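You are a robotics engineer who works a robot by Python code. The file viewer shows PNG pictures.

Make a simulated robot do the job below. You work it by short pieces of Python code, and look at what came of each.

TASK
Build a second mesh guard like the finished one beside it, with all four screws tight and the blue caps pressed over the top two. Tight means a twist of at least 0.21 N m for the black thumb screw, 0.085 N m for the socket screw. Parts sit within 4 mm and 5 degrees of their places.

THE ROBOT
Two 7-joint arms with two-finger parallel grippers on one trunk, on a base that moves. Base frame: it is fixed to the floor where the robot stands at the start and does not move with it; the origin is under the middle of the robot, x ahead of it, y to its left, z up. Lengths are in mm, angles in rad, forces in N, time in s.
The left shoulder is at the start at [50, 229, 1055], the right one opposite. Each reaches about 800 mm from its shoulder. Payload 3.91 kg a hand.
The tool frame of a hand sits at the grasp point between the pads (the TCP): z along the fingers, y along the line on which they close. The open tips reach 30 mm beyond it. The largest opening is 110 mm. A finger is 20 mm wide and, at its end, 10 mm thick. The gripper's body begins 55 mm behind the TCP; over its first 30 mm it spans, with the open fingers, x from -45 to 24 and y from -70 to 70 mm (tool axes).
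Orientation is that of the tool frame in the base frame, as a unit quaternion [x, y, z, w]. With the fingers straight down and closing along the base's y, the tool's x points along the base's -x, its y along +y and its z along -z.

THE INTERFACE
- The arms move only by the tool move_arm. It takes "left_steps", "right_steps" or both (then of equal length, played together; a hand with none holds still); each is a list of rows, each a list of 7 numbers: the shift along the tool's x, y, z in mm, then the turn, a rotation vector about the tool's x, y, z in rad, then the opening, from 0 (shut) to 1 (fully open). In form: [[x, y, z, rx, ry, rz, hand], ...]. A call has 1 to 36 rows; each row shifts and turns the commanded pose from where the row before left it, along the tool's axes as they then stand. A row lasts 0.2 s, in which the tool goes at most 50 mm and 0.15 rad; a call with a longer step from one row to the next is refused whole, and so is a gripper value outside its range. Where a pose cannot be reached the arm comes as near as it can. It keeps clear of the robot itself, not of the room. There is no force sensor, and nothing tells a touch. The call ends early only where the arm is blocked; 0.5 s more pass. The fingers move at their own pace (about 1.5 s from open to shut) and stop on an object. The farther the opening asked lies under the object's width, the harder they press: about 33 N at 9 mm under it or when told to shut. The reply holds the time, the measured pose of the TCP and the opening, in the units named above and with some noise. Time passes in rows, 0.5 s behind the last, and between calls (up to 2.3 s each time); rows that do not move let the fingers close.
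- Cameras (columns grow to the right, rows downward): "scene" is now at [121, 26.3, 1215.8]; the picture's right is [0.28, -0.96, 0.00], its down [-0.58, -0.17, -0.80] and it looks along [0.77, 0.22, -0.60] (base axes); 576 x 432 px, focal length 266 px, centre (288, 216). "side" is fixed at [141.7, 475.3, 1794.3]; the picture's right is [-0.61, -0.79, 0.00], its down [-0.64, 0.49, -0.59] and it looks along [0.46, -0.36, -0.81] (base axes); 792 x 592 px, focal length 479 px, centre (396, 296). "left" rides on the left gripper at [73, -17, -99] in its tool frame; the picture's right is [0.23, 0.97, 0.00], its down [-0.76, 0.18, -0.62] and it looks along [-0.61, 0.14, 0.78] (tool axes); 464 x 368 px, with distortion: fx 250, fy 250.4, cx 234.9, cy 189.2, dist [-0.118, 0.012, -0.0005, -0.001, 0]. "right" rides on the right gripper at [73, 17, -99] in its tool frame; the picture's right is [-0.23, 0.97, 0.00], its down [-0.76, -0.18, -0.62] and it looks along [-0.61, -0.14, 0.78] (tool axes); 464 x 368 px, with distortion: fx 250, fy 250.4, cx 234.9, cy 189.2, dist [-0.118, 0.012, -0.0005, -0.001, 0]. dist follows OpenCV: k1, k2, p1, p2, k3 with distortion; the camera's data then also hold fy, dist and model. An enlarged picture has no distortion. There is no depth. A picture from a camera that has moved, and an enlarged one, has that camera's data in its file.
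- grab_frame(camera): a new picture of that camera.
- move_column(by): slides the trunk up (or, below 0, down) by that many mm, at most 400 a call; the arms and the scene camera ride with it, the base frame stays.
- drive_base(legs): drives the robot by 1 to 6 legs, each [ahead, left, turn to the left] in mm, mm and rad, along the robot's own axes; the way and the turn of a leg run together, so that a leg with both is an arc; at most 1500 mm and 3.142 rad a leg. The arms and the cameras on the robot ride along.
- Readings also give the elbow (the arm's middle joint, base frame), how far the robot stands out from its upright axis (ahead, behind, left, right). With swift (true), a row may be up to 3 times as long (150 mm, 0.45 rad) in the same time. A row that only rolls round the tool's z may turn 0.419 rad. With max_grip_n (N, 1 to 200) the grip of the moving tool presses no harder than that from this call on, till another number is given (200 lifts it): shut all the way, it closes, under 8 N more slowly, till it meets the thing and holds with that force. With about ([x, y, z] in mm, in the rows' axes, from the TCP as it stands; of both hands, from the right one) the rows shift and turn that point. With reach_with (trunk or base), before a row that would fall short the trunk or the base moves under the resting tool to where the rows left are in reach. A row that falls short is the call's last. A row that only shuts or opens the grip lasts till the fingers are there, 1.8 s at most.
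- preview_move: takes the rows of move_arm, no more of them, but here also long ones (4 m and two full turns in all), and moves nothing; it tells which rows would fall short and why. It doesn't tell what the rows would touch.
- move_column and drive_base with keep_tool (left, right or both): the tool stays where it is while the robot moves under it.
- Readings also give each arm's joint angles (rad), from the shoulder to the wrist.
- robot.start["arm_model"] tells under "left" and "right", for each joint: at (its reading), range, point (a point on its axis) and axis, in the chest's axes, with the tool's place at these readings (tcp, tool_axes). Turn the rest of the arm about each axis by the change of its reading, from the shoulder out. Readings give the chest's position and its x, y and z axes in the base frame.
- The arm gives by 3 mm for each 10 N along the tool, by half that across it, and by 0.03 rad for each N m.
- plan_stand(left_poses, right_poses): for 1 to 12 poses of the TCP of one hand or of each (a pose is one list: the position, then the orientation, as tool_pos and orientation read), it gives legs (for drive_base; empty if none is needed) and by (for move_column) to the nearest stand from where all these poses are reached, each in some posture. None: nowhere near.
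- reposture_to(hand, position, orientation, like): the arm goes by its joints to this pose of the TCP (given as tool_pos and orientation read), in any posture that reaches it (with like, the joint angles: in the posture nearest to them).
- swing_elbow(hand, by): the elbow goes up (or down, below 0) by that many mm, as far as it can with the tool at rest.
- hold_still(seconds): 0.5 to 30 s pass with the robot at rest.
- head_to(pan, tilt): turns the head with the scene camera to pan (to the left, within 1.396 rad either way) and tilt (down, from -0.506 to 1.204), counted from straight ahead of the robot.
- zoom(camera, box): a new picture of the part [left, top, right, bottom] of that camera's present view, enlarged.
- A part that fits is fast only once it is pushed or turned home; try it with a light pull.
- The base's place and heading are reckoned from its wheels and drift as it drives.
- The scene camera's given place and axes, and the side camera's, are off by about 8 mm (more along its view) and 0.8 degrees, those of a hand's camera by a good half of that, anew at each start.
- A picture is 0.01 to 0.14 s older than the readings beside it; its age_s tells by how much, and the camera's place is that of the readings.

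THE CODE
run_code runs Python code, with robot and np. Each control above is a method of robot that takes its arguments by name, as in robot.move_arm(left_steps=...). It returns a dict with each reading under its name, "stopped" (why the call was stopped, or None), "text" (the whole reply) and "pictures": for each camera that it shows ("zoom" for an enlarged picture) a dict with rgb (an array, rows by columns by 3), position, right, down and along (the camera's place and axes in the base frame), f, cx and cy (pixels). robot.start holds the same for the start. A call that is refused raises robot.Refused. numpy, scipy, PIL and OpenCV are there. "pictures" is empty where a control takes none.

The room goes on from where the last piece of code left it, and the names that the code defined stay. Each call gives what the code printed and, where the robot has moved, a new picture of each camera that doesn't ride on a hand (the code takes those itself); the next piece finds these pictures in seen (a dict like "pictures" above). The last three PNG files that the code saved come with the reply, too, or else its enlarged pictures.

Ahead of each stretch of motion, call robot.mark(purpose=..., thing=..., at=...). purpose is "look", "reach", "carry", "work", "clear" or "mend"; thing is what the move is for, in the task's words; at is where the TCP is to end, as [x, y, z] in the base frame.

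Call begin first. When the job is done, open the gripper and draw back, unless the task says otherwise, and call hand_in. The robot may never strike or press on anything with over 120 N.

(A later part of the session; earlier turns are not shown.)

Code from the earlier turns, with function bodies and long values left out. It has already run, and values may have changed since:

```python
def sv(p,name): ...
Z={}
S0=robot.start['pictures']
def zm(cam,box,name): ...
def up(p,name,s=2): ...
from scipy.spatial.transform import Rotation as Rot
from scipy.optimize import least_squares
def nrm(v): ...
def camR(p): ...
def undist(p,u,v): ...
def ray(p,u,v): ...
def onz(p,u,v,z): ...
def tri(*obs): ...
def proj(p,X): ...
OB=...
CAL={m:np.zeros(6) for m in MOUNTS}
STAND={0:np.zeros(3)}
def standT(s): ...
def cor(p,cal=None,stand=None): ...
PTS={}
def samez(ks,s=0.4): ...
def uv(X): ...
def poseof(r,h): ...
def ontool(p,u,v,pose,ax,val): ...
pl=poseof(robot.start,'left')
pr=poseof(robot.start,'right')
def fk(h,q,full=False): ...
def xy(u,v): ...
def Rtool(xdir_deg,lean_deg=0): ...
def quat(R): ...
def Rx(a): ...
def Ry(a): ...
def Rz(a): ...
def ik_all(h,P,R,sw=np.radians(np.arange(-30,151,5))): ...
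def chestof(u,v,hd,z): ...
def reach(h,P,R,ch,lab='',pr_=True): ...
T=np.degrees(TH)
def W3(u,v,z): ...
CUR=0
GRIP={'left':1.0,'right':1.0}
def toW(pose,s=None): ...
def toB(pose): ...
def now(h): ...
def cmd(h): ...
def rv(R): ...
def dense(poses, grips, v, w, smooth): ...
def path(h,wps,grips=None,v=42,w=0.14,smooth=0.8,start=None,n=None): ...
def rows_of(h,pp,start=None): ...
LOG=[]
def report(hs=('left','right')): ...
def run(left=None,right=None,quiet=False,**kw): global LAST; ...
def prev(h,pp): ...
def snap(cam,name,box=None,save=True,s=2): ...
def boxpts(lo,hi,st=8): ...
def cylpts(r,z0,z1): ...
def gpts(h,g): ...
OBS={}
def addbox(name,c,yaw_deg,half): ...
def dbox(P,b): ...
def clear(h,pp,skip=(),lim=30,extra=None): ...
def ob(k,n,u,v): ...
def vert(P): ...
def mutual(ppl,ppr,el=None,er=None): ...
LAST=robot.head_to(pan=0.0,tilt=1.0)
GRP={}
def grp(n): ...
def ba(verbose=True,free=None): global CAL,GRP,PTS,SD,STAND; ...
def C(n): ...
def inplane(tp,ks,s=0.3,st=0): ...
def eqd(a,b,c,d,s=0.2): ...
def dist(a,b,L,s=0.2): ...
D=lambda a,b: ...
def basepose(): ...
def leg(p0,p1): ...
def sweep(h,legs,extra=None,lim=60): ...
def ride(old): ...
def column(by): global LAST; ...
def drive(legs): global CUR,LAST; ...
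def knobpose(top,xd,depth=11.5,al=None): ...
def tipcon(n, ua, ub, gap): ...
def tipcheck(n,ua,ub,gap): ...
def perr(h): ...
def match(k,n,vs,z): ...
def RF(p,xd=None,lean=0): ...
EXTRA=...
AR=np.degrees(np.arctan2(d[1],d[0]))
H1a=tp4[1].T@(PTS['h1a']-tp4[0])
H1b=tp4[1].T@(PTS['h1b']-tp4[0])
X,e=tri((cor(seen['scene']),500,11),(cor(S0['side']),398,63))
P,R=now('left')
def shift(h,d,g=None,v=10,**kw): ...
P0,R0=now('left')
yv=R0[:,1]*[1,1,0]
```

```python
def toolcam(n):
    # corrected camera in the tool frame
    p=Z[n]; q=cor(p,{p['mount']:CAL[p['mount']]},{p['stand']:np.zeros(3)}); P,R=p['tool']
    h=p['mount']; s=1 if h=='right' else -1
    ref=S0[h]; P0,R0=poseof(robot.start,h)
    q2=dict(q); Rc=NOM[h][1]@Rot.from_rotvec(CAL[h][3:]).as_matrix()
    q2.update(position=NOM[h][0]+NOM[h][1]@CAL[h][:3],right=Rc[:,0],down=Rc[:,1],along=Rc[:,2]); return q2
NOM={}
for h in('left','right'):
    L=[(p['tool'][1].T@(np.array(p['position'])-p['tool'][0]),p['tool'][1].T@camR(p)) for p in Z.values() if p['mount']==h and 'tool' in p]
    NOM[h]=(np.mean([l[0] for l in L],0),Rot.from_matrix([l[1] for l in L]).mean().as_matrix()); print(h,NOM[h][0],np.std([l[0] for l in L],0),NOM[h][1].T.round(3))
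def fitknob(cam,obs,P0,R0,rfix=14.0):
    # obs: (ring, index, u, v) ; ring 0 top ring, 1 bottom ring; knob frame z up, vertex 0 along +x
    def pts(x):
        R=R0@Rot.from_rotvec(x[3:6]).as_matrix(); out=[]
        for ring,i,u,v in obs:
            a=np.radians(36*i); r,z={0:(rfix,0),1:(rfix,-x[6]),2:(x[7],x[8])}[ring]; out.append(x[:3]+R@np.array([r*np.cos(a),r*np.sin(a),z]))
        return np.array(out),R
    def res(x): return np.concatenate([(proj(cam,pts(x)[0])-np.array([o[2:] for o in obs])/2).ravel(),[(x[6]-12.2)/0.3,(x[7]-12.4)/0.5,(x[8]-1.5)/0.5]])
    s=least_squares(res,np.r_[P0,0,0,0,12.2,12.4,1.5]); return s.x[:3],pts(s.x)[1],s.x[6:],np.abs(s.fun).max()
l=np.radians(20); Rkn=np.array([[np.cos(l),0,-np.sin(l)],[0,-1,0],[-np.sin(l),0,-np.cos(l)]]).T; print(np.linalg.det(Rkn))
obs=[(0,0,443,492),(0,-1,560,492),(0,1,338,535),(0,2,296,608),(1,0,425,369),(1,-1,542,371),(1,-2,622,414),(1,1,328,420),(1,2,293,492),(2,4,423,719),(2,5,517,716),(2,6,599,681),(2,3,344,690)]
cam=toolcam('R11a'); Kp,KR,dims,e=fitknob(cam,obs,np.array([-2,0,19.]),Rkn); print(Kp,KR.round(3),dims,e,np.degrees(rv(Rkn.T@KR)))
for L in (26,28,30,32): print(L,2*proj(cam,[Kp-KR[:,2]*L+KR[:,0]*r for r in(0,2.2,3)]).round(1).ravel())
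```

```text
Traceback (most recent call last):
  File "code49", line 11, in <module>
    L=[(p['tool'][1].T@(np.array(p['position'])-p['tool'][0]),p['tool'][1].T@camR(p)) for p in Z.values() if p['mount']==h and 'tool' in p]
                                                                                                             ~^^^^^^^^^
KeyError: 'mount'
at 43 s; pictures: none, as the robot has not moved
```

```python
NOM={}
for h in('left','right'):
    L=[(p['tool'][1].T@(np.array(p['position'])-p['tool'][0]),p['tool'][1].T@camR(p)) for p in Z.values() if p.get('mount')==h and 'tool' in p]
    NOM[h]=(np.mean([l[0] for l in L],0),Rot.from_matrix([l[1] for l in L]).mean().as_matrix()); print(h,NOM[h][0],np.std([l[0] for l in L],0),NOM[h][1].T.round(3))
def toolcam(n):
    p=Z[n]; h=p['mount']; q2=dict(p); Rc=NOM[h][1]@Rot.from_rotvec(CAL[h][3:]).as_matrix()
    q2.update(position=NOM[h][0]+NOM[h][1]@CAL[h][:3],right=Rc[:,0],down=Rc[:,1],along=Rc[:,2]); return q2
def fitknob(cam,obs,P0,R0,rfix=14.0):
    def pts(x):
        R=R0@Rot.from_rotvec(x[3:6]).as_matrix(); out=[]
        for ring,i,u,v in obs:
            a=np.radians(36*i); r,z={0:(rfix,0),1:(rfix,-x[6]),2:(x[7],x[8])}[ring]; out.append(x[:3]+R@np.array([r*np.cos(a),r*np.sin(a),z]))
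        return np.array(out),R
    def res(x): return np.concatenate([(proj(cam,pts(x)[0])-np.array([o[2:] for o in obs])/2).ravel(),[(x[6]-12.2)/0.3,(x[7]-12.4)/0.5,(x[8]-1.5)/0.5]])
    s=least_squares(res,np.r_[P0,0,0,0,12.2,12.4,1.5]); return s.x[:3],pts(s.x)[1],s.x[6:],np.abs(s.fun).max()
l=np.radians(20); Rkn=np.array([[np.cos(l),0,-np.sin(l)],[0,-1,0],[-np.sin(l),0,-np.cos(l)]]).T; print(np.linalg.det(Rkn))
obs=[(0,0,443,492),(0,-1,560,492),(0,1,338,535),(0,2,296,608),(1,0,425,369),(1,-1,542,371),(1,-2,622,414),(1,1,328,420),(1,2,293,492),(2,4,423,719),(2,5,517,716),(2,6,599,681),(2,3,344,690)]
cam=toolcam('R11a'); Kp,KR,dims,e=fitknob(cam,obs,np.array([-2,0,19.]),Rkn); print(Kp,KR.round(3),dims,e,np.degrees(rv(Rkn.T@KR)))
for L in (24,26,28,30,32): print(L,2*proj(cam,[Kp-KR[:,2]*L+KR[:,0]*r for r in(0,2.2,3)]).round(1).ravel())
```

```text
left [ 74.08 -16.18 -98.77] [0.91 0.91 0.77] [[ 0.23  0.97  0.  ]
 [-0.76  0.18 -0.62]
 [-0.61  0.14  0.78]]
right [ 72.78  15.94 -97.95] [0.77 0.88 1.1 ] [[-0.23  0.97  0.  ]
 [-0.76 -0.18 -0.62]
 [-0.61 -0.14  0.78]]
1.0
[-4.11  0.36 23.75] [[ 0.93 -0.   -0.36]
 [ 0.01 -1.    0.03]
 [-0.36 -0.03 -0.93]] [11.79 12.72  2.1 ] 1.9437683667428587 [ 1.57 -1.41 -0.48]
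24 [452.2 378.6 446.2 360.2 444.  353.6]
26 [449.8 361.2 444.  342.8 441.8 336. ]
28 [447.6 344.2 441.8 325.6 439.6 318.8]
30 [445.4 327.2 439.6 308.6 437.4 301.8]
32 [443.4 310.6 437.6 292.  435.4 285. ]
at 43 s; pictures: none, as the robot has not moved
```

```python
print(LAST['time_s'],LAST['left_tool_pos'],LAST['right_tool_pos'],LAST['chest position'])
for i in range(4):
    r=robot.grab_frame(camera='right'); p=r['pictures']['right']
    if i==0: print(r.keys())
    if 'right_tool_pos' in r:
        P,R=poseof(r,'right'); print(r['time_s'],r['left_tool_pos'],r['right_tool_pos'],r['right_orientation'],r.get('chest position'),R.T@(p['position']-P))
    else: print(r['text'],p['position'],p['along'])
for n,p in Z.items():
    if 'tool' in p: print(n,p['tool'][1].T@(np.array(p['position'])-p['tool'][0]))
for h in('left','right'):
    P,R=poseof(robot.start,h); print(R.T@(S0[h]['position']-P),(R.T@camR(S0[h])).T.round(4).tolist())
```

```text
42.5 [764.8, -360.2, 993.5] [872.7, -462.3, 932.1] [350.1, -324.9, 1115.9]
dict_keys(['stopped', 'text', 'taken', 'pictures'])
taken [ 968.6 -496.8 1000.1] [-0.79  0.3  -0.53]
taken [ 968.6 -496.8 1000.1] [-0.79  0.3  -0.53]
taken [ 968.6 -496.8 1000.1] [-0.79  0.3  -0.53]
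taken [ 968.6 -496.8 1000.1] [-0.79  0.3  -0.53]
L1 [ 75.1  -14.42 -98.62]
L1a [ 75.1  -14.42 -98.62]
L1b [ 75.1  -14.42 -98.62]
L2 [ 73.08 -16.19 -99.84]
L2a [ 73.08 -16.19 -99.84]
L2b [ 73.08 -16.19 -99.84]
L3a [ 73.08 -16.19 -99.84]
L3b [ 73.08 -16.19 -99.84]
L4a [ 75.07 -16.99 -98.46]
L4b [ 75.07 -16.99 -98.46]
L4 [ 75.19 -17.06 -98.33]
R4 [ 74.49  16.19 -98.35]
L4c [ 75.19 -17.06 -98.33]
R6 [ 72.84  15.11 -96.64]
R6a [ 72.84  15.11 -96.64]
R6b [ 72.84  15.11 -96.64]
R7a [ 72.58  17.45 -99.95]
R8a [ 71.83  16.6  -99.02]
R9a [ 73.43  17.15 -98.65]
L10 [ 74.23 -15.76 -98.82]
L10a [ 74.23 -15.76 -98.82]
L11a [ 73.   -17.13 -97.43]
R11 [ 72.06  15.36 -97.82]
L11b [ 73.   -17.13 -97.43]
R11a [ 72.06  15.36 -97.82]
L12b [ 73.84 -16.93 -97.89]
L13b [ 73.88 -16.17 -98.84]
[ 72.74 -18.45 -99.75] [[0.2277, 0.9738, 0.0012], [-0.76, 0.1784, -0.6249], [-0.6087, 0.1414, 0.7807]]
[ 74.23  16.75 -99.03] [[-0.2245, 0.9745, -0.0021], [-0.7625, -0.1769, -0.6224], [-0.607, -0.138, 0.7827]]
at 43 s; pictures: none, as the robot has not moved
```

```python
for n in ['r1','r2','r3']: Z[n]['tool']=pr
for n in ['l1','l2','l3']: Z[n]['tool']=pl
for n in ['l1','r1','L1','L2','L3a','L4a','L4','R4','R6','R7a','R8a','R9a','L10','L11a','R11','L12b','L13b']:
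    p=Z[n]; h=p['mount']; P,R=p['tool']; s=1 if h=='right' else -1
    print(n,R.T@(np.array(p['position'])-P)-[73,17*s,-99],1000*rv(R.T@camR(p)@NOM[h][1].T),'G',GRP.get(grp(n),np.zeros(6))*[1,1,1,1000,1000,1000])
import copy
keep=(copy.deepcopy(CAL),copy.deepcopy(STAND),dict(PTS),dict(GRP))
def gcost(): return sum((np.array(g)/[.3,.3,.3,.001,.001,.001])@(np.array(g)/[.3,.3,.3,.001,.001,.001]) for g in GRP.values())
E0=list(EXTRA); EXTRA[:]=[f for f in EXTRA if 'tipcon' not in f.__qualname__ and 'inplane' not in f.__qualname__]
tips={k:OB.pop(k) for k in list(OB) if k.startswith('tip')}
ba(); print('given: G cost',gcost())
Zs={n:dict(p) for n,p in Z.items()}
for n,p in Z.items():
    if 'tool' in p:
        h=p['mount'];P,R=p['tool'];Rc=R@NOM[h][1]; p.update(position=P+R@np.array([73,17 if h=='right' else -17,-99]),right=Rc[:,0],down=Rc[:,1],along=Rc[:,2])
ba(); print('from readings: G cost',gcost())
Z.update(Zs); EXTRA[:]=E0; OB.update(tips); CAL,STAND,PTS,GRP=keep
```

```text
l1 [-0.26 -1.45 -0.75] [ 0.14 -2.72 -0.8 ] G [-0.01 -0.2  -0.07  0.37  0.19  0.1 ]
r1 [ 1.23 -0.25 -0.03] [-2.58 -0.76 -2.96] G [ 0.01  0.    0.03  0.02  0.02 -0.26]
L1 [2.1  2.58 0.38] [-1.68 -2.39  1.32] G [-0.07  0.13  0.06  0.12 -0.25 -0.16]
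L2 [ 0.08  0.81 -0.84] [-1.72 -0.73 -0.39] G [ 0.28  0.03  0.   -0.13  0.49  0.13]
L3a [ 0.08  0.81 -0.84] [-1.32 -0.79 -0.48] G [-0.34 -0.16 -0.03  0.25 -0.52 -0.09]
L4a [2.07 0.01 0.54] [ 0.84  4.21 -0.46] G [ 0.14  0.18  0.02 -0.53  0.39  0.18]
L4 [ 2.19 -0.06  0.67] [-0.16  2.26 -0.3 ] G [-0.06  0.12  0.09 -0.64 -0.14 -0.24]
R4 [ 1.49 -0.81  0.65] [ 0.17 -1.54 -2.49] G [0. 0. 0. 0. 0. 0.]
R6 [-0.16 -1.89  2.36] [1.84 0.09 1.47] G [ 0.4   0.27  0.01 -0.48  0.64  0.25]
R7a [-0.42  0.45 -0.95] [-0.67  1.14  0.79] G [-0.36 -0.25 -0.01  0.36 -0.48 -0.18]
R8a [-1.17 -0.4  -0.02] [-0.14  0.56 -0.97] G [0. 0. 0. 0. 0. 0.]
R9a [0.43 0.15 0.35] [-0.82  0.68 -0.24] G [0. 0. 0. 0. 0. 0.]
L10 [1.23 1.24 0.18] [1.54 0.24 0.34] G [0. 0. 0. 0. 0. 0.]
L11a [ 0.   -0.13  1.57] [ 3.54 -0.04 -0.49] G [ 0.08 -0.09 -0.04  0.31  0.2   0.04]
R11 [-0.94 -1.64  1.18] [-2.04 -0.56 -0.74] G [0. 0. 0. 0. 0. 0.]
L12b [0.84 0.07 1.11] [-0.98 -2.8  -0.07] G [0. 0. 0. 0. 0. 0.]
L13b [0.88 0.83 0.16] [2.3  0.42 0.04] G [0. 0. 0. 0. 0. 0.]
scene [ 2.36 -9.82 -0.47] [-0.24 -0.11  0.15] sd [0.62 0.8  0.98] [0.07 0.07 0.08]
side [ 5.28 -5.51 -1.68] [-0.31  0.04 -0.22] sd [1.7  1.52 1.8 ] [0.07 0.09 0.1 ]
left [0.94 1.2  5.4 ] [-0.3   0.33  0.06] sd [0.39 0.58 1.07] [0.07 0.07 0.1 ]
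right [2.57 1.77 3.55] [-0.09  0.2  -0.11] sd [0.99 1.2  1.08] [0.14 0.15 0.15]
stand 1 [-4.82 -5.51] -0.3607163984338929
stand 2 [-7.83  0.92] -0.23512671536739746
rms 0.7378647873726218
('l1', 'cap1', array([0.43, 2.1 ]), 2.5)
('C5d', 'cap1', array([1.22, 1.83]), 2.3)
('d6', 'cap2', array([-2.87,  1.87]), 2.1)
('S5a', 'th1', array([-0.38, -3.68]), 1.8)
('S4a', 'gfc1', array([1.19, 2.48]), 1.7)
given: G cost 15.167682969764293
scene [ 0.39 -7.21 -0.57] [-0.29  0.    0.25] sd [0.63 0.81 0.98] [0.07 0.07 0.08]
side [ 3.9  -3.29 -4.18] [-0.31  0.08 -0.11] sd [1.71 1.53 1.81] [0.07 0.09 0.1 ]
left [ 1.21 -0.61  6.43] [-0.4   0.31  0.22] sd [0.39 0.58 1.08] [0.07 0.07 0.1 ]
right [ 2.84 -0.62  4.23] [ 0.02  0.26 -0.29] sd [0.99 1.2  1.08] [0.14 0.15 0.15]
stand 1 [-3.82 -1.66] -0.3835835236056483
stand 2 [-6.61  0.25] -0.24352103760475055
rms 0.7451385652893571
('l1', 'cap1', array([0.45, 2.18]), 2.6)
('C5d', 'cap1', array([1.06, 1.82]), 2.2)
('d6', 'cap2', array([-2.58,  1.63]), 1.9)
('S5a', 'th1', array([-0.47, -3.81]), 1.9)
('L1a', 'post1top', array([ 1.3 , -0.64]), 1.6)
from readings: G cost 31.939843320622813
at 43 s; pictures: none, as the robot has not moved
```

```python
for h,s in(('left',-1),('right',1)):
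    pos=np.array([73,17.*s,-99]); al=nrm(np.array([0,0,-5.])-pos); rt=nrm([-17.*s,73,0]); Rn=np.array([rt,np.cross(al,rt),al]).T
    print(h,1000*rv(Rn@NOM[h][1].T)); NOM[h]=(pos,Rn)
def tool_from_cam(p):
    h=p['mount']; U,_,Vt=np.linalg.svd(camR(p)); R=U@Vt@NOM[h][1].T; return np.array(p['position'])-R@NOM[h][0],R
for n,p in Z.items():
    if 'tool' in p: p['tool']=tool_from_cam(p)
def nowB(h):
    p=robot.grab_frame(camera=h)['pictures'][h]; p['mount']=h; return tool_from_cam(p)
def now(h): return toW(nowB(h))
def snap(cam,name,box=None,save=True,s=2):
    r=robot.zoom(camera=cam,box=[float(b) for b in box]) if box is not None else robot.grab_frame(camera=cam)
    p=r['pictures']['zoom' if box is not None else cam]; p['mount']=cam; p['stand']=CUR; Z[name]=p
    if cam in('left','right'): p['tool']=tool_from_cam(p)
    if save: up(p,name+'.png',s if cam in('left','right') else 1)
    return p
tp4=Z['L4a']['tool']
EXTRA[:]=[f for f in EXTRA if 'tipcon' not in f.__qualname__ and 'inplane' not in f.__qualname__]
EXTRA+=[tipcon('R6a',(103,619),(727,489),46.7+2.4),tipcon('L3b',(291,97),(632,170),29.9+2.4),inplane(tp4,[['h1a'],['h1b'],['h1c','h1d']],0.7)]
ob('h3a','L13b',427,298); ob('h3a','C13a',374.5,218.5); ob('h3c','L13b',303,62); ob('h3c','C13a',407,175); ob('h3d','L13b',625,142); ob('h3d','C13a',444,254); ob('pinR2','L13b',369,617); ob('pinR2','L12b',365,610)
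ba()
for k in ['holeR','h3a','pinR2','pinR1','holeL']: print(k,PTS[k],SD[k])
report()
cam=toolcam('R11a'); Kp,KR,dims,e=fitknob(cam,obs,np.array([-2,0,19.]),Rkn); print(Kp,KR.round(3),dims,e,np.degrees(rv(Rkn.T@KR)))
obs9=[(0,0,413,476),(0,-1,512,478),(0,1,325,511),(0,2,295,568),(1,0,401,374),(1,-1,497,375),(1,-2,563,416),(1,1,320,416),(1,2,288,477),(2,4,401,664),(2,5,476,662),(2,6,543,633)]
r9=fitknob(toolcam('R9a'),obs9,np.array([-2,0,19.]),Rkn); print(r9[0],r9[2:],np.degrees(rv(Rkn.T@r9[1])))
tg=Z['R8a']['tool']; tg=toW(tg,1); print('knob top in tool at grasp',tg[1].T@(PTS['th2']-tg[0]),'vertical',tg[1].T@[0,0,1])
up(Z['R8a'],'R8a.png')
```

```text
left [-0.54 -0.6   0.05]
right [-0.19 -1.53 -0.49]
scene [ 2.12 -9.14  0.39] [-0.26 -0.09  0.19] sd [0.56 0.74 0.81] [0.07 0.06 0.07]
side [ 4.69 -5.1  -0.23] [-0.32  0.08 -0.19] sd [1.61 1.44 1.46] [0.07 0.08 0.08]
left [0.91 0.83 6.46] [-0.3   0.31  0.1 ] sd [0.31 0.51 0.91] [0.07 0.06 0.08]
right [2.91 0.66 4.25] [-0.12  0.14 -0.09] sd [0.9  0.99 0.96] [0.13 0.14 0.13]
stand 1 [-4.33 -5.5 ] -0.36164689277258333
stand 2 [-7.61  1.19] -0.20614762911852783
rms 0.7283365553993802
('l1', 'cap1', array([0.41, 2.11]), 2.5)
('C5d', 'cap1', array([1.23, 1.83]), 2.3)
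('d6', 'cap2', array([-2.83,  1.85]), 2.1)
('L11a', 'pinR2', array([1.55, 0.69]), 1.9)
('S5a', 'th1', array([-0.42, -3.57]), 1.8)
holeR [ 784.45 -409.17  826.29] [1.12 0.86 1.14]
h3a [ 785.2  -409.01  832.7 ] [1.13 0.9  1.65]
pinR2 [ 771.44 -384.6   830.98] [1.06 0.83 1.13]
pinR1 [ 757.19 -358.24  830.79] [1.07 0.82 1.14]
holeL [610.86 -89.81 826.1 ] [0.69 0.46 1.12]
left P [ 756.62 -360.75  993.6 ] err [ 2.79 -1.1   5.33] rot err mrad [ 0.81 -7.59  1.75] gap 29.9 q [ 1.95 -0.12 -1.78  1.51 -1.21  0.97  0.1 ] elb [593.5, -37.2, 1223.8]
right P [ 863.26 -460.45  931.22] err [ 1.05  1.03 -1.91] rot err mrad [-4.39 -6.79  0.04] gap 26.5 q [ 1.98  1.03 -2.15  1.61 -1.07  1.51  1.04] elb [737.7, -689.2, 1175.8]
[-3.33  1.07 22.9 ] [[ 0.93 -0.   -0.36]
 [ 0.01 -1.    0.03]
 [-0.36 -0.03 -0.93]] [11.79 12.72  2.1 ] 1.9437682433509735 [ 1.5  -1.32 -0.56]
[-3.51  0.97 22.91] (array([11.8 , 12.34,  2.07]), np.float64(2.4905245002319703)) [ 0.91 -0.56 -0.29]
knob top in tool at grasp [-1.05 -0.61 20.09] vertical [-0.34  0.   -0.94]
at 43 s; pictures: R8a.png
```

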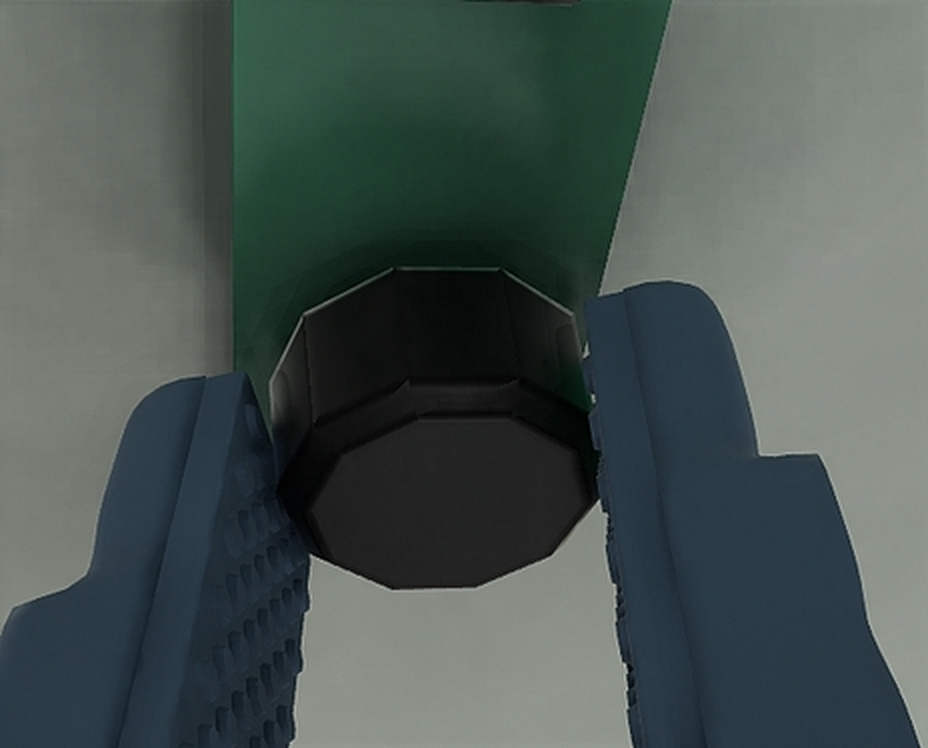

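```python
def chestW():
    c=np.array(LAST['chest position']);R=np.array(LAST['chest axes']).T; return toW((c,R))
def fkW(h,q):
    c,Rc=chestW(); P,R,pts,axs=fk(h,q,True); return c+Rc@P,Rc@R,pts@Rc.T+c
def armpts(pts):
    S,E,Wr=pts[1],pts[3],pts[5]; t=np.linspace(0,1,14)[:,None]
    return np.concatenate([S+(E-S)*t,E+(Wr-E)*t]),np.r_[np.linspace(62,60,14),np.linspace(60,45,14)]
def armclear(h,qs,lim=40,skip=()):
    best={}
    for i,q in enumerate(qs):
        A,r=armpts(fkW(h,q)[2])
        for n,b in OBS.items():
            if n in skip: continue
            m=(dbox(A,b)-r).min()
            if m<lim and m<best.get(n,(1e9,))[0]: best[n]=(round(float(m),1),i)
    print('arm clear',best); return best
ch=chestW()
Pp,Rp_=knobpose(PTS['th1']+[0,0,45],22.0-36*3)
print(np.degrees(np.arctan2(Rp_[1,0],Rp_[0,0]))-T)
for xd in (-86,-122,-158,166):
    Pp,Rp_=knobpose(PTS['th1']+[0,0,45],xd); reach('left',Pp,Rp_,ch,'th1 %d'%xd)
for d in (62,30,0,-30,-62):
    reach('left',*knobpose(PTS['holeL']+[0,0,25],AR+180+d),ch,'thL %d'%d)
for d in (55,30,0,-30,-50):
    reach('right',*knobpose(PTS['holeR']+[0,0,25],AR+d),ch,'thR %d'%d)
```

```text
-108.60000000000001
th1 -86 left L=539  | q6+1 sw -20..150 q7 -3.0..-2.2 q@85 [ 0.9  1.4 -0.9  1.1 -2.   1.3 -2.2] | q6-1 sw -29..150 q7 0.1..0.9 q@65 [ 0.5  1.2 -0.2  1.1  0.9 -1.5  0.9]
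th1 -122 left L=538  | q6+1 sw -29..135 q7 2.6..-3.0 q@95 [ 1.1  1.5 -1.3  1.1 -1.6  1.1 -2.9] | q6-1 sw -29..150 q7 -0.6..-0.0 q@65 [ 0.3  1.3  0.   1.1  1.1 -1.4  0.2]
th1 -158 left L=566  | q6+1 sw 0..150 q7 2.2..2.2 q@80 [ 0.6  1.4 -0.5  0.9 -1.6  1.3  2.5] | q6-1 sw -29..145 q7 -1.2..-0.9 q@59 [ 0.5  1.2 -0.   0.9  1.3 -1.4 -0.6]
th1 166 left L=610  | q6+1 sw 0..140 q7 1.5..1.5 q@70 [ 1.3  1.1 -1.   0.3 -1.6  1.5  1.6] | q6-1 sw -29..140 q7 -1.7..-1.6 q@55 [ 1.2  1.1 -0.7  0.3  1.3 -1.6 -1.6]
thL 62 left L=248  | q6+1 sw 40..140 q7 -2.4..-1.3 q@90 [ 1.4  0.8 -1.7  2.4 -2.2  1.4 -1.8] | q6-1 sw 40..140 q7 0.7..1.9 q@90 [ 1.4  0.8 -1.7  2.4  1.  -1.4  1.3]
thL 30 left L=261  | q6+1 sw 45..130 q7 -3.0..-2.2 q@95 [ 1.5  0.9 -1.8  2.4 -2.   1.1 -2.5] | q6-1 sw 29..130 q7 0.0..0.9 q@90 [ 1.4  0.9 -1.7  2.4  1.1 -1.2  0.6]
thL 0 left L=292  | q6+1 sw 35..90 q7 2.7..3.0 q@65 [ 0.8  0.8 -1.   2.3 -1.9  1.5  2.9] | q6-1 sw 35..130 q7 -0.4..-0.1 q@90 [ 1.4  1.  -1.6  2.3  1.4 -1.1 -0.1]
thL -30 left L=329  | q6+1 sw 40..135 q7 2.2..2.1 q@95 [ 1.5  0.9 -1.8  2.1 -1.5  1.1  2.4] | q6-1 sw 40..135 q7 -0.9..-1.1 q@95 [ 1.5  0.9 -1.8  2.1  1.7 -1.1 -0.8]
thL -62 left L=363  | q6+1 sw 50..140 q7 1.8..1.4 q@95 [ 1.5  0.8 -1.7  2.  -1.3  1.3  1.8] | q6-1 sw 50..140 q7 -1.4..-1.8 q@95 [ 1.5  0.8 -1.7  2.   1.8 -1.3 -1.4]
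thR 55 right L=399  | q6+1 sw 59..145 q7 1.3..0.9 q@110 [ 1.9  1.  -2.2  1.9 -1.2  1.3  1.2] | q6-1 sw 59..145 q7 -1.8..-2.3 q@110 [ 1.9  1.  -2.2  1.9  2.  -1.3 -1.9]
thR 30 right L=383  | q6+1 sw 50..145 q7 1.7..1.2 q@105 [ 1.8  1.1 -2.1  1.9 -1.2  1.2  1.6] | q6-1 sw 50..145 q7 -1.5..-2.0 q@105 [ 1.8  1.1 -2.1  1.9  1.9 -1.2 -1.5]
thR 0 right L=353  | q6+1 sw 40..150 q7 2.1..1.5 q@100 [ 1.7  1.2 -1.9  2.  -1.4  1.1  2.2] | q6-1 sw 40..150 q7 -1.0..-1.6 q@100 [ 1.7  1.2 -1.9  2.   1.8 -1.1 -1. ]
thR -30 right L=316  | q6+1 sw 35..150 q7 2.6..2.3 q@95 [ 1.4  1.3 -1.7  2.2 -1.6  1.1  2.8] | q6-1 sw 35..150 q7 -0.6..-0.9 q@95 [ 1.4  1.3 -1.7  2.2  1.5 -1.1 -0.3]
thR -50 right L=292  | q6+1 sw 29..150 q7 2.8..-2.8 q@110 [-1.   1.9  0.6  2.3 -1.7  0.8 -2.9] | q6-1 sw 29..150 q7 -0.3..0.3 q@95 [ 1.4  1.4 -1.7  2.3  1.3 -1.1  0.1]
at 43 s; pictures: none, as the robot has not moved
```

```python
P,R=cmd('left'); Pn=now('left')[0]
Pa=P+[0,0,3.0]
robot.mark(purpose='clear',thing='near post of the guard',at=W3(490,-330,1110).tolist())
run(left=[(Pa,R,0.0),(Pa,R,0.48)],quiet=True)
Pw=W3(490,-330,1110); Rw=Rtool(T-84,-10)
ppl=path('left',[(Pa-R[:,2]*70,R),(Pw,Rw)],0.45,v=42)
ZF=PTS['h3a'][2]; HR=np.array([*((PTS['holeR'][:2]+PTS['h3a'][:2])/2),PTS['holeR'][2]+6]); print(HR)
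TIPR=np.array([6.4,1.0,49.1])
Rs_=Rtool(AR+55,20.5); hov=HR+[0,0,9]-Rs_@TIPR
ppr=path('right',[(hov+[0,0,30],Rs_),(hov,Rs_)],0.0,v=[30,14])
ppr=[(*cmd('right'),0.0)]*4+ppr
OBS['postR'][0][:]=[*PTS['pinR1'][:2],PTS['holeR'][2]+93]
b1=clear('left',ppl[2:],lim=25); b2=clear('right',ppr,lim=25); m=mutual(ppl,ppr); prev('left',ppl); r=prev('right',ppr)
if m>25 and all(v[0]>5 for v in list(b2.values())):
    run(left=ppl,right=ppr)
    snap('right','R14a',[170,70,300,190]); snap('scene','C14a',[375,170,471,242])
```

```text
[ 784.82 -409.09  832.29]
clear {('fing', 'postR'): (6.1, 0)}
clear {('rail', 'postR'): (20.2, 12), ('box', 'postR'): (21.4, 10)}
hands apart 79.2 0
every row is in reach
every row is in reach
left P [ 582.7  -118.2  1111.82] err [ 3.5  -1.84  1.82] rot err mrad [ 6.63 -4.14  7.15] gap 49.9 q [ 2.25  0.74 -1.61  2.16 -0.93  1.46 -0.02] elb [407.4, 160.0, 1267.6]
right P [ 797.98 -409.47  888.2 ] err [ 1.91 -0.14 -1.33] rot err mrad [ 0.9  -1.62  0.49] gap 26.5 q [ 1.89  0.98 -2.14  1.84 -1.12  1.35  1.2 ] elb [749.8, -674.0, 1163.8]
at 47 s; pictures: scene, side, R14a.png, C14a.png
```

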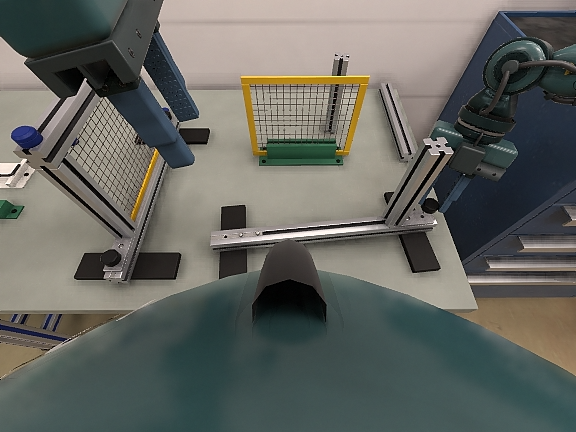

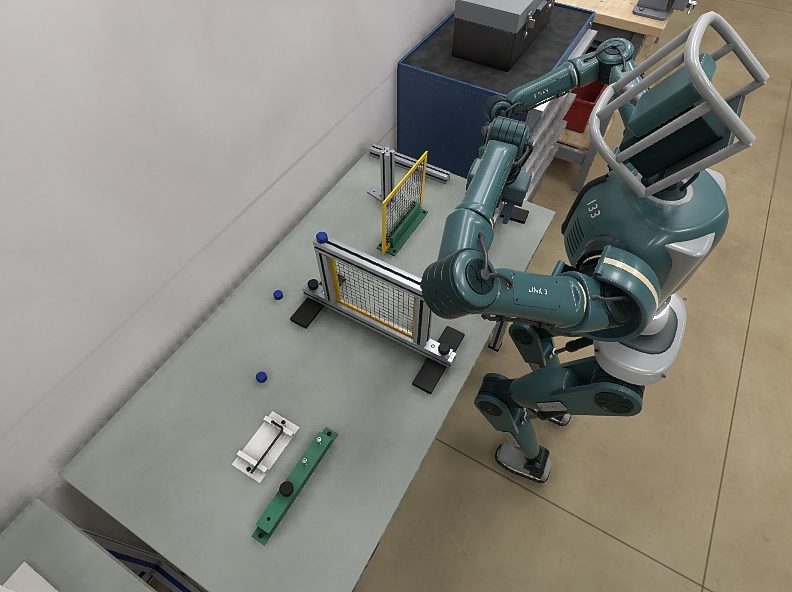

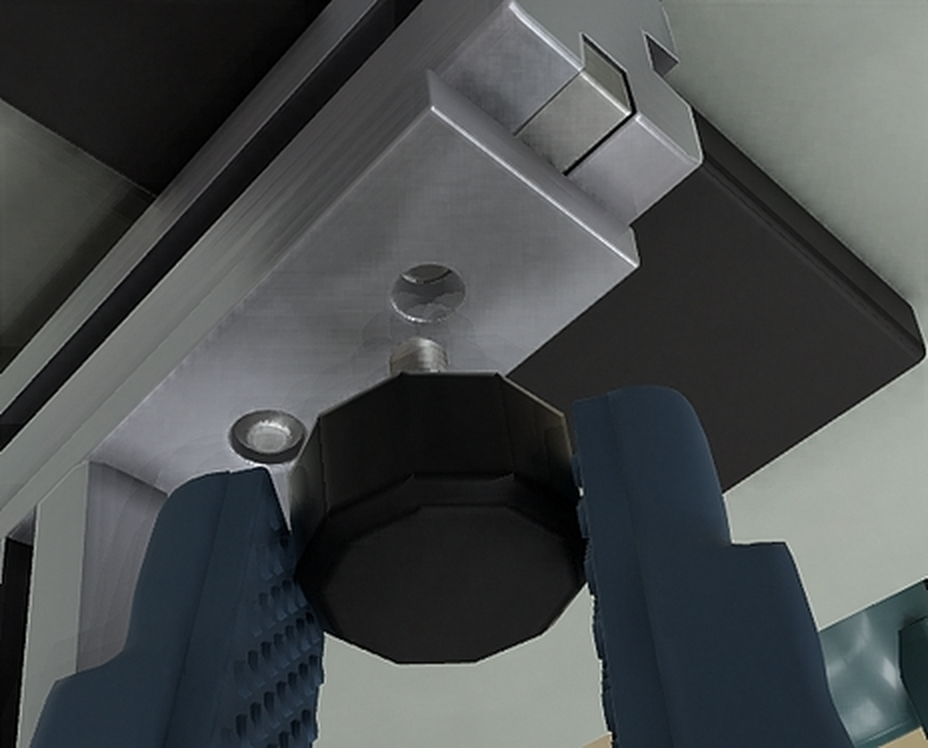

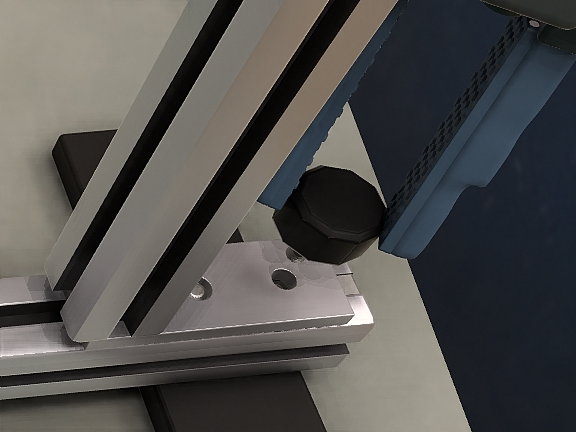

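```python
ob('fRh','R14a',428.5,292); ob('fRh','C14a',284,279); ob('fRc','R14a',433,107); ob('fRd','R14a',638,264); ob('fRd','C14a',354,315)
OB['fRc']*=2; PTS['fRc']=PTS['h3c'].copy()
ob('nutRa','R14a',584,68); ob('nutRb','R14a',632,113); ob('nutRb','C14a',360,294); ob('pinR2','R14a',269,434)
ob('k14','R14a',447,584); ob('k14','C14a',340.5,200.5)
EXTRA+=[dist('fRc','fRd',29.6,0.3),samez(['fRc','fRd','fRh'],0.2),lambda P:[(P['fRh'][2]-P['holeR'][2]-6)/0.3]]
ba()
P,R=now('right')
for k in ['holeR','fRh','k14']: print(k,PTS[k],R.T@(PTS[k]-P))
cam=C('R14a'); o2=[(0,0,413,476),(0,-1,512,478),(0,1,325,511),(0,2,295,568),(1,0,401,374),(1,-1,497,375),(1,-2,563,416),(1,1,320,416),(1,2,288,477),(2,4,401,664),(2,5,476,662),(2,6,543,633)]
kp,kr,dm,e=fitknob(cam,o2,P+R@np.array([-3,0,22.]),R@Rkn); print('ring',kp,kr[:,2],dm,e)
print('tip tri',tri((cam,419/2,357/2),(C('C14a'),295,256)))
tip=kp-28*np.array([0,0,1.]); print('tip',tip,2*proj(cam,tip),proj(C('C14a'),tip),'to hole',PTS['fRh']-tip)
```

```text
scene [ 2.04 -8.74  0.44] [-0.28 -0.1   0.22] sd [0.5  0.72 0.79] [0.07 0.05 0.07]
side [ 4.16 -5.41 -1.46] [-0.34  0.09 -0.16] sd [1.61 1.43 1.37] [0.07 0.08 0.07]
left [1.   0.28 6.86] [-0.32  0.28  0.09] sd [0.31 0.47 0.88] [0.07 0.06 0.08]
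right [2.37 0.6  5.61] [-0.1   0.18 -0.04] sd [0.64 0.96 0.77] [0.13 0.13 0.13]
stand 1 [-4.04 -5.63] -0.39921467506777863
stand 2 [-6.82  0.18] -0.21485050187096597
rms 0.738268910090732
('l1', 'cap1', array([0.33, 2.06]), 2.5)
('L11a', 'pinR2', array([1.63, 1.46]), 2.4)
('d6', 'cap2', array([-2.85,  2.12]), 2.2)
('C5d', 'cap1', array([1.15, 1.66]), 2.1)
('S5a', 'th1', array([-0.2 , -3.75]), 1.8)
holeR [ 785.49 -410.57  824.53] [ 9.88  1.58 64.25]
fRh [ 786.45 -410.49  830.52] [ 8.67  1.38 58.31]
k14 [ 788.19 -410.    870.21] [-3.6   0.66 20.53]
ring [ 786.24 -409.51  867.25] [-0.   -0.02  1.  ] [11.8  12.34  2.07] 2.4905261170152357
tip tri (array([ 787.87, -409.3 ,  840.94]), array([0.11, 0.11]))
tip [ 786.24 -409.51  839.25] [[426.36 355.36]] [[292.28 263.17]] to hole [ 0.21 -0.97 -8.72]
at 47 s; pictures: none, as the robot has not moved
```

```python
P0=now('right')[0]
robot.mark(purpose='carry',thing='black thumb screw',at=(P0+[-1,-1.1,-16]).tolist())
shift('right',[-1.0,-1.1,-8.0],v=6); print('moved',now('right')[0]-P0)
snap('right','R15a',[190,85,267,147]); snap('scene','C15a',[395,185,467,239])
```

```text
right P [ 797.93 -413.93  879.77] err [ 2.11 -2.45 -1.75] rot err mrad [ 0.57 -1.75  0.41] gap 26.5 q [ 1.87  0.98 -2.15  1.84 -1.14  1.33  1.2 ] elb [751.9, -673.0, 1161.3]
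moved [-0.8  -3.41 -8.42]
at 48 s; pictures: scene, side, R15a.png, C15a.png
```

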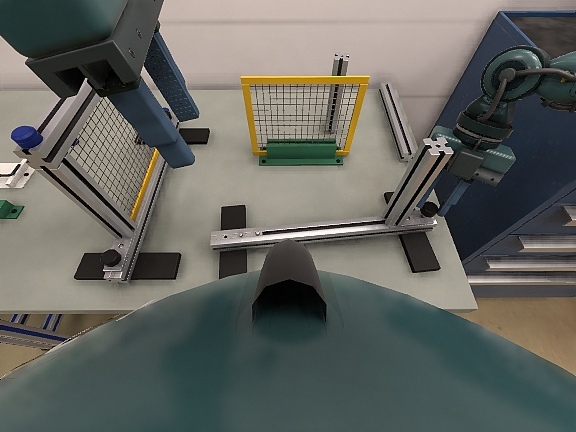

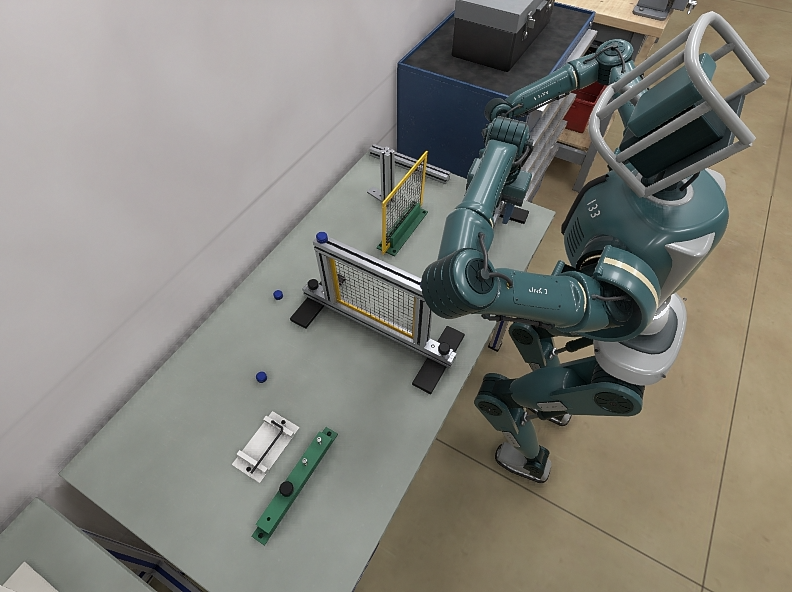

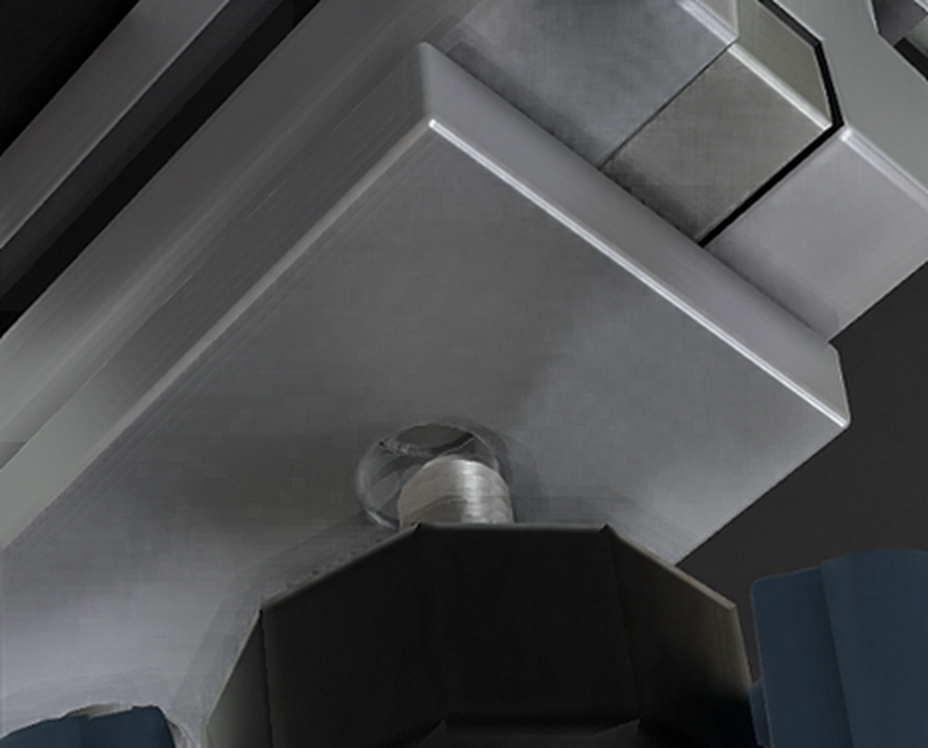

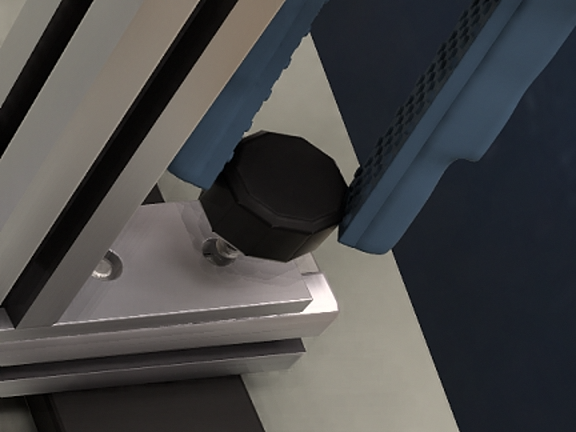

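```python
cs=C('C15a'); ch_=C('R15a')
Hh=tri((ch_,434/2,478/2),(cs,219,252)); Tt=tri((ch_,457/2,490/2),(cs,225.5,248)); print(Hh,Tt,Hh[0]-Tt[0])
P,R=now('right'); tip=P+R@TIPR; print(tip,2*proj(ch_,tip),proj(cs,tip))
print('foot corners',onz(ch_,432/2,123/2,PTS['fRh'][2])-PTS['fRc'],onz(ch_,848/2,426/2,PTS['fRh'][2])-PTS['fRd'],onz(ch_,434/2,478/2,PTS['fRh'][2])-PTS['fRh'])
print(LAST['right_tool_pos'],LAST['chest position'],LAST['chest axes']); print(LOG[-2][-330:])
```

```text
(array([ 786.83, -411.08,  830.06]), array([0.28, 0.28])) (array([ 787.16, -412.1 ,  831.68]), array([0.55, 0.55])) [-0.32  1.01 -1.61]
[ 786.77 -413.66  831.52] [[476.72 484.65]] [[234.22 253.07]]
foot corners [ 0.7  -0.79 -0.04] [ 0.83 -0.72  0.11] [ 0.71 -0.99  0.  ]
[803.3, -412.9, 880.7] [350.5, -325.1, 1116.2] [[0.9216, 0.3882, 0.0], [-0.3882, 0.9216, 0.0], [0.0, 0.0, 1.0]]
 allow a turn about the tool's z of: [1.92, -4.189]
trunk travel left (down, up): [-335.0, 168.0]
robot x, y, heading: [349.7, -324.4, 0.401]
stands out: [500.0, 295.0, 483.0, 549.0]
chest position: [350.4, -325.0, 1116.2]
chest axes: [[0.9215, 0.3883, 0.0], [-0.3883, 0.9215, -0.0001], [0.0, 0.0, 1.0]]
head pan, tilt: [0.0, 1.0]
at 48 s; pictures: none, as the robot has not moved
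```

```python
P0=now('right')[0]; P,R=cmd('right')
robot.mark(purpose='work',thing='black thumb screw',at=(P0+[0,1,-9]).tolist())
run(right=path('right',[(P+[-0.3,0.9,-0.8],R),(P+[-0.3,0.9,-10],R)],0.0,v=[1.5,4],smooth=0.4)); print('moved',now('right')[0]-P0)
snap('right','R16a',[170,70,300,190]); snap('scene','C16a',[395,185,467,239])
```

```text
right P [ 795.31 -410.72  871.72] err [-0.21 -0.15  0.19] rot err mrad [2.49 0.11 0.76] gap 26.5 q [ 1.85  0.97 -2.15  1.83 -1.14  1.32  1.2 ] elb [749.2, -673.1, 1158.1]
moved [-2.62  3.2  -8.06]
at 49 s; pictures: scene, side, R16a.png, C16a.png
```

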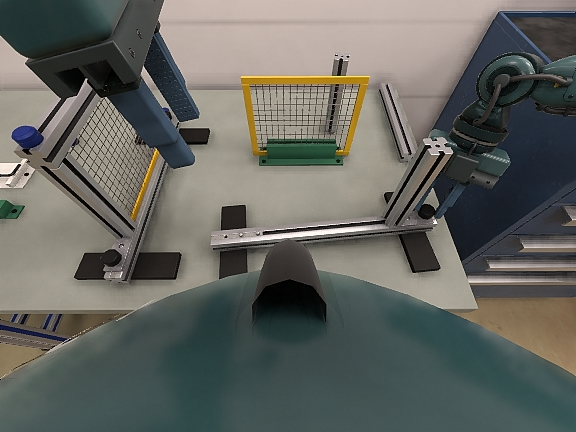

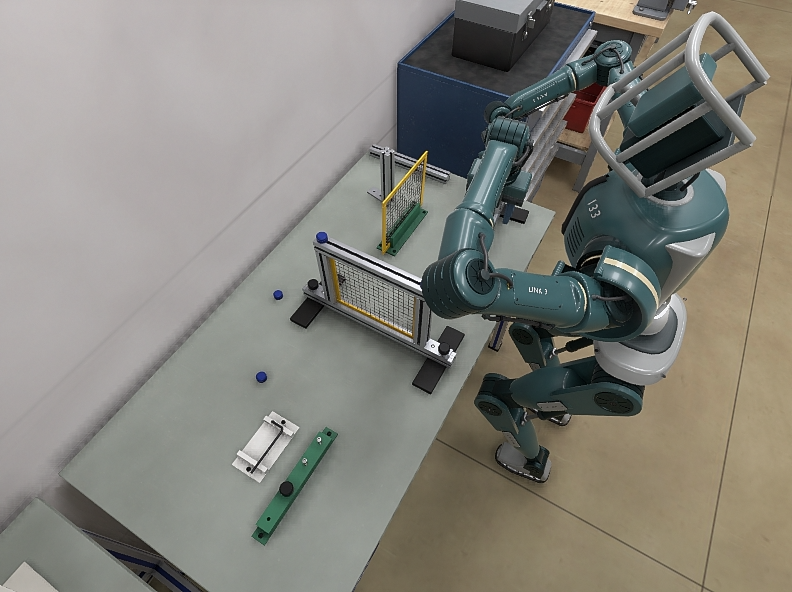

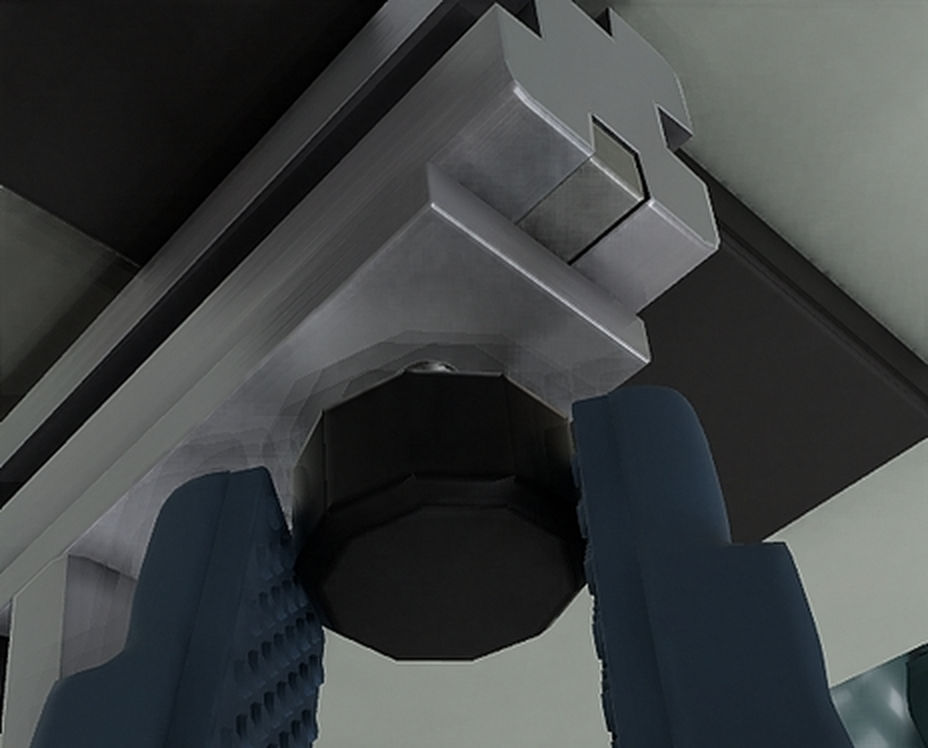

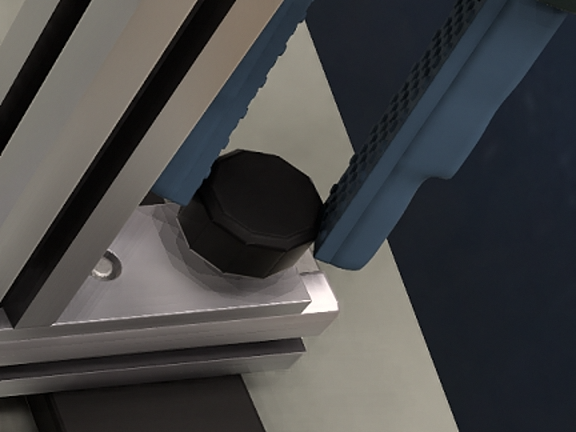

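```python
def resect(n,feats,sr=0.002):
    c=C(n); X=np.array([PTS[k] if isinstance(k,str) else k for k,u,v in feats]); s=2 if Z[n]['mount'] in('left','right') else 1
    U=np.array([(u,v) for k,u,v in feats])/s
    def mk(x):
        q=dict(c); Rc=Rot.from_rotvec(x[3:]).as_matrix()@camR(c); q.update(position=c['position']+x[:3],right=Rc[:,0],down=Rc[:,1],along=Rc[:,2]); return q
    sol=least_squares(lambda x:np.r_[(proj(mk(x),X)-U).ravel()/0.8,x[:3]/1.5,x[3:]/sr],np.zeros(6))
    return mk(sol.x),sol.x,np.abs(sol.fun[:2*len(X)]).max()
q,x,e=resect('R16a',[('fRc',433,205),('fRd',649,360),('nutRa',594,154),('nutRb',644,199)]); print(x*[1,1,1,1000,1000,1000],e)
kp,kr,dm,e=fitknob(q,[(0,0,415,474),(0,-1,514,477),(0,1,327,508),(1,0,408,372),(1,-1,504,374),(1,-2,570,418),(1,1,324,410),(2,4,397,659),(2,5,471,659),(2,6,540,632)],now('right')[0]+now('right')[1]@np.array([-3,0,22.]),now('right')[1]@Rkn)
print('ring',kp,kr[:,2],'hole',PTS['holeR'],PTS['fRh'])
KAX=np.array([-2.6,0.5,22.5])
def turn(h,ang,dz=0,g=None,piv=None,w=0.135,start=None,smooth=0.6):
    """turn the commanded pose about the vertical through tool point piv by ang (deg, + = counter-clockwise from above)"""
    P,R=start or cmd(h); c=P+R@piv; n=max(2,int(abs(ang)/4)); wps=[]
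    for t in np.arange(1,n+1)/n:
        Q=Rz(np.radians(ang*t)); wps.append((c+Q@(P-c)+[0,0,dz*t],Q@R))
    return path(h,wps,GRIP[h] if g is None else g,w=w,smooth=smooth,start=(P,R))
pp=turn('right',-90,-1.0,piv=KAX); print(len(pp)); b=clear('right',pp,lim=20); r=prev('right',pp)
if 'every row' in r['text']:
    robot.mark(purpose='work',thing='black thumb screw',at=pp[-1][0].tolist())
    run(right=pp); print([l for l in LAST['text'].split('\n') if 'allow' in l])
    snap('right','R17a',[170,70,300,190]); snap('scene','C17a',[375,170,471,242])
```

```text
[ 0.8  -0.22  0.71 -0.59  0.67  0.05] 2.38593232962927
ring [ 784.49 -410.18  852.14] [0.01 0.01 1.  ] hole [ 785.49 -410.57  824.53] [ 786.45 -410.49  830.52]
15
clear {('fing', 'baserail'): (10.4, 13)}
every row is in reach
right P [ 784.48 -419.51  871.85] err [-0.09  0.73  1.33] rot err mrad [ 1.92 -0.71 12.83] gap 26.5 q [ 1.88  1.34 -2.14  2.21 -1.59  0.96  2.89] elb [679.1, -758.9, 1130.7]
["right joints allow a turn about the tool's z of: [0.0, -5.934]"]
at 52 s; pictures: scene, side, R17a.png, C17a.png
```

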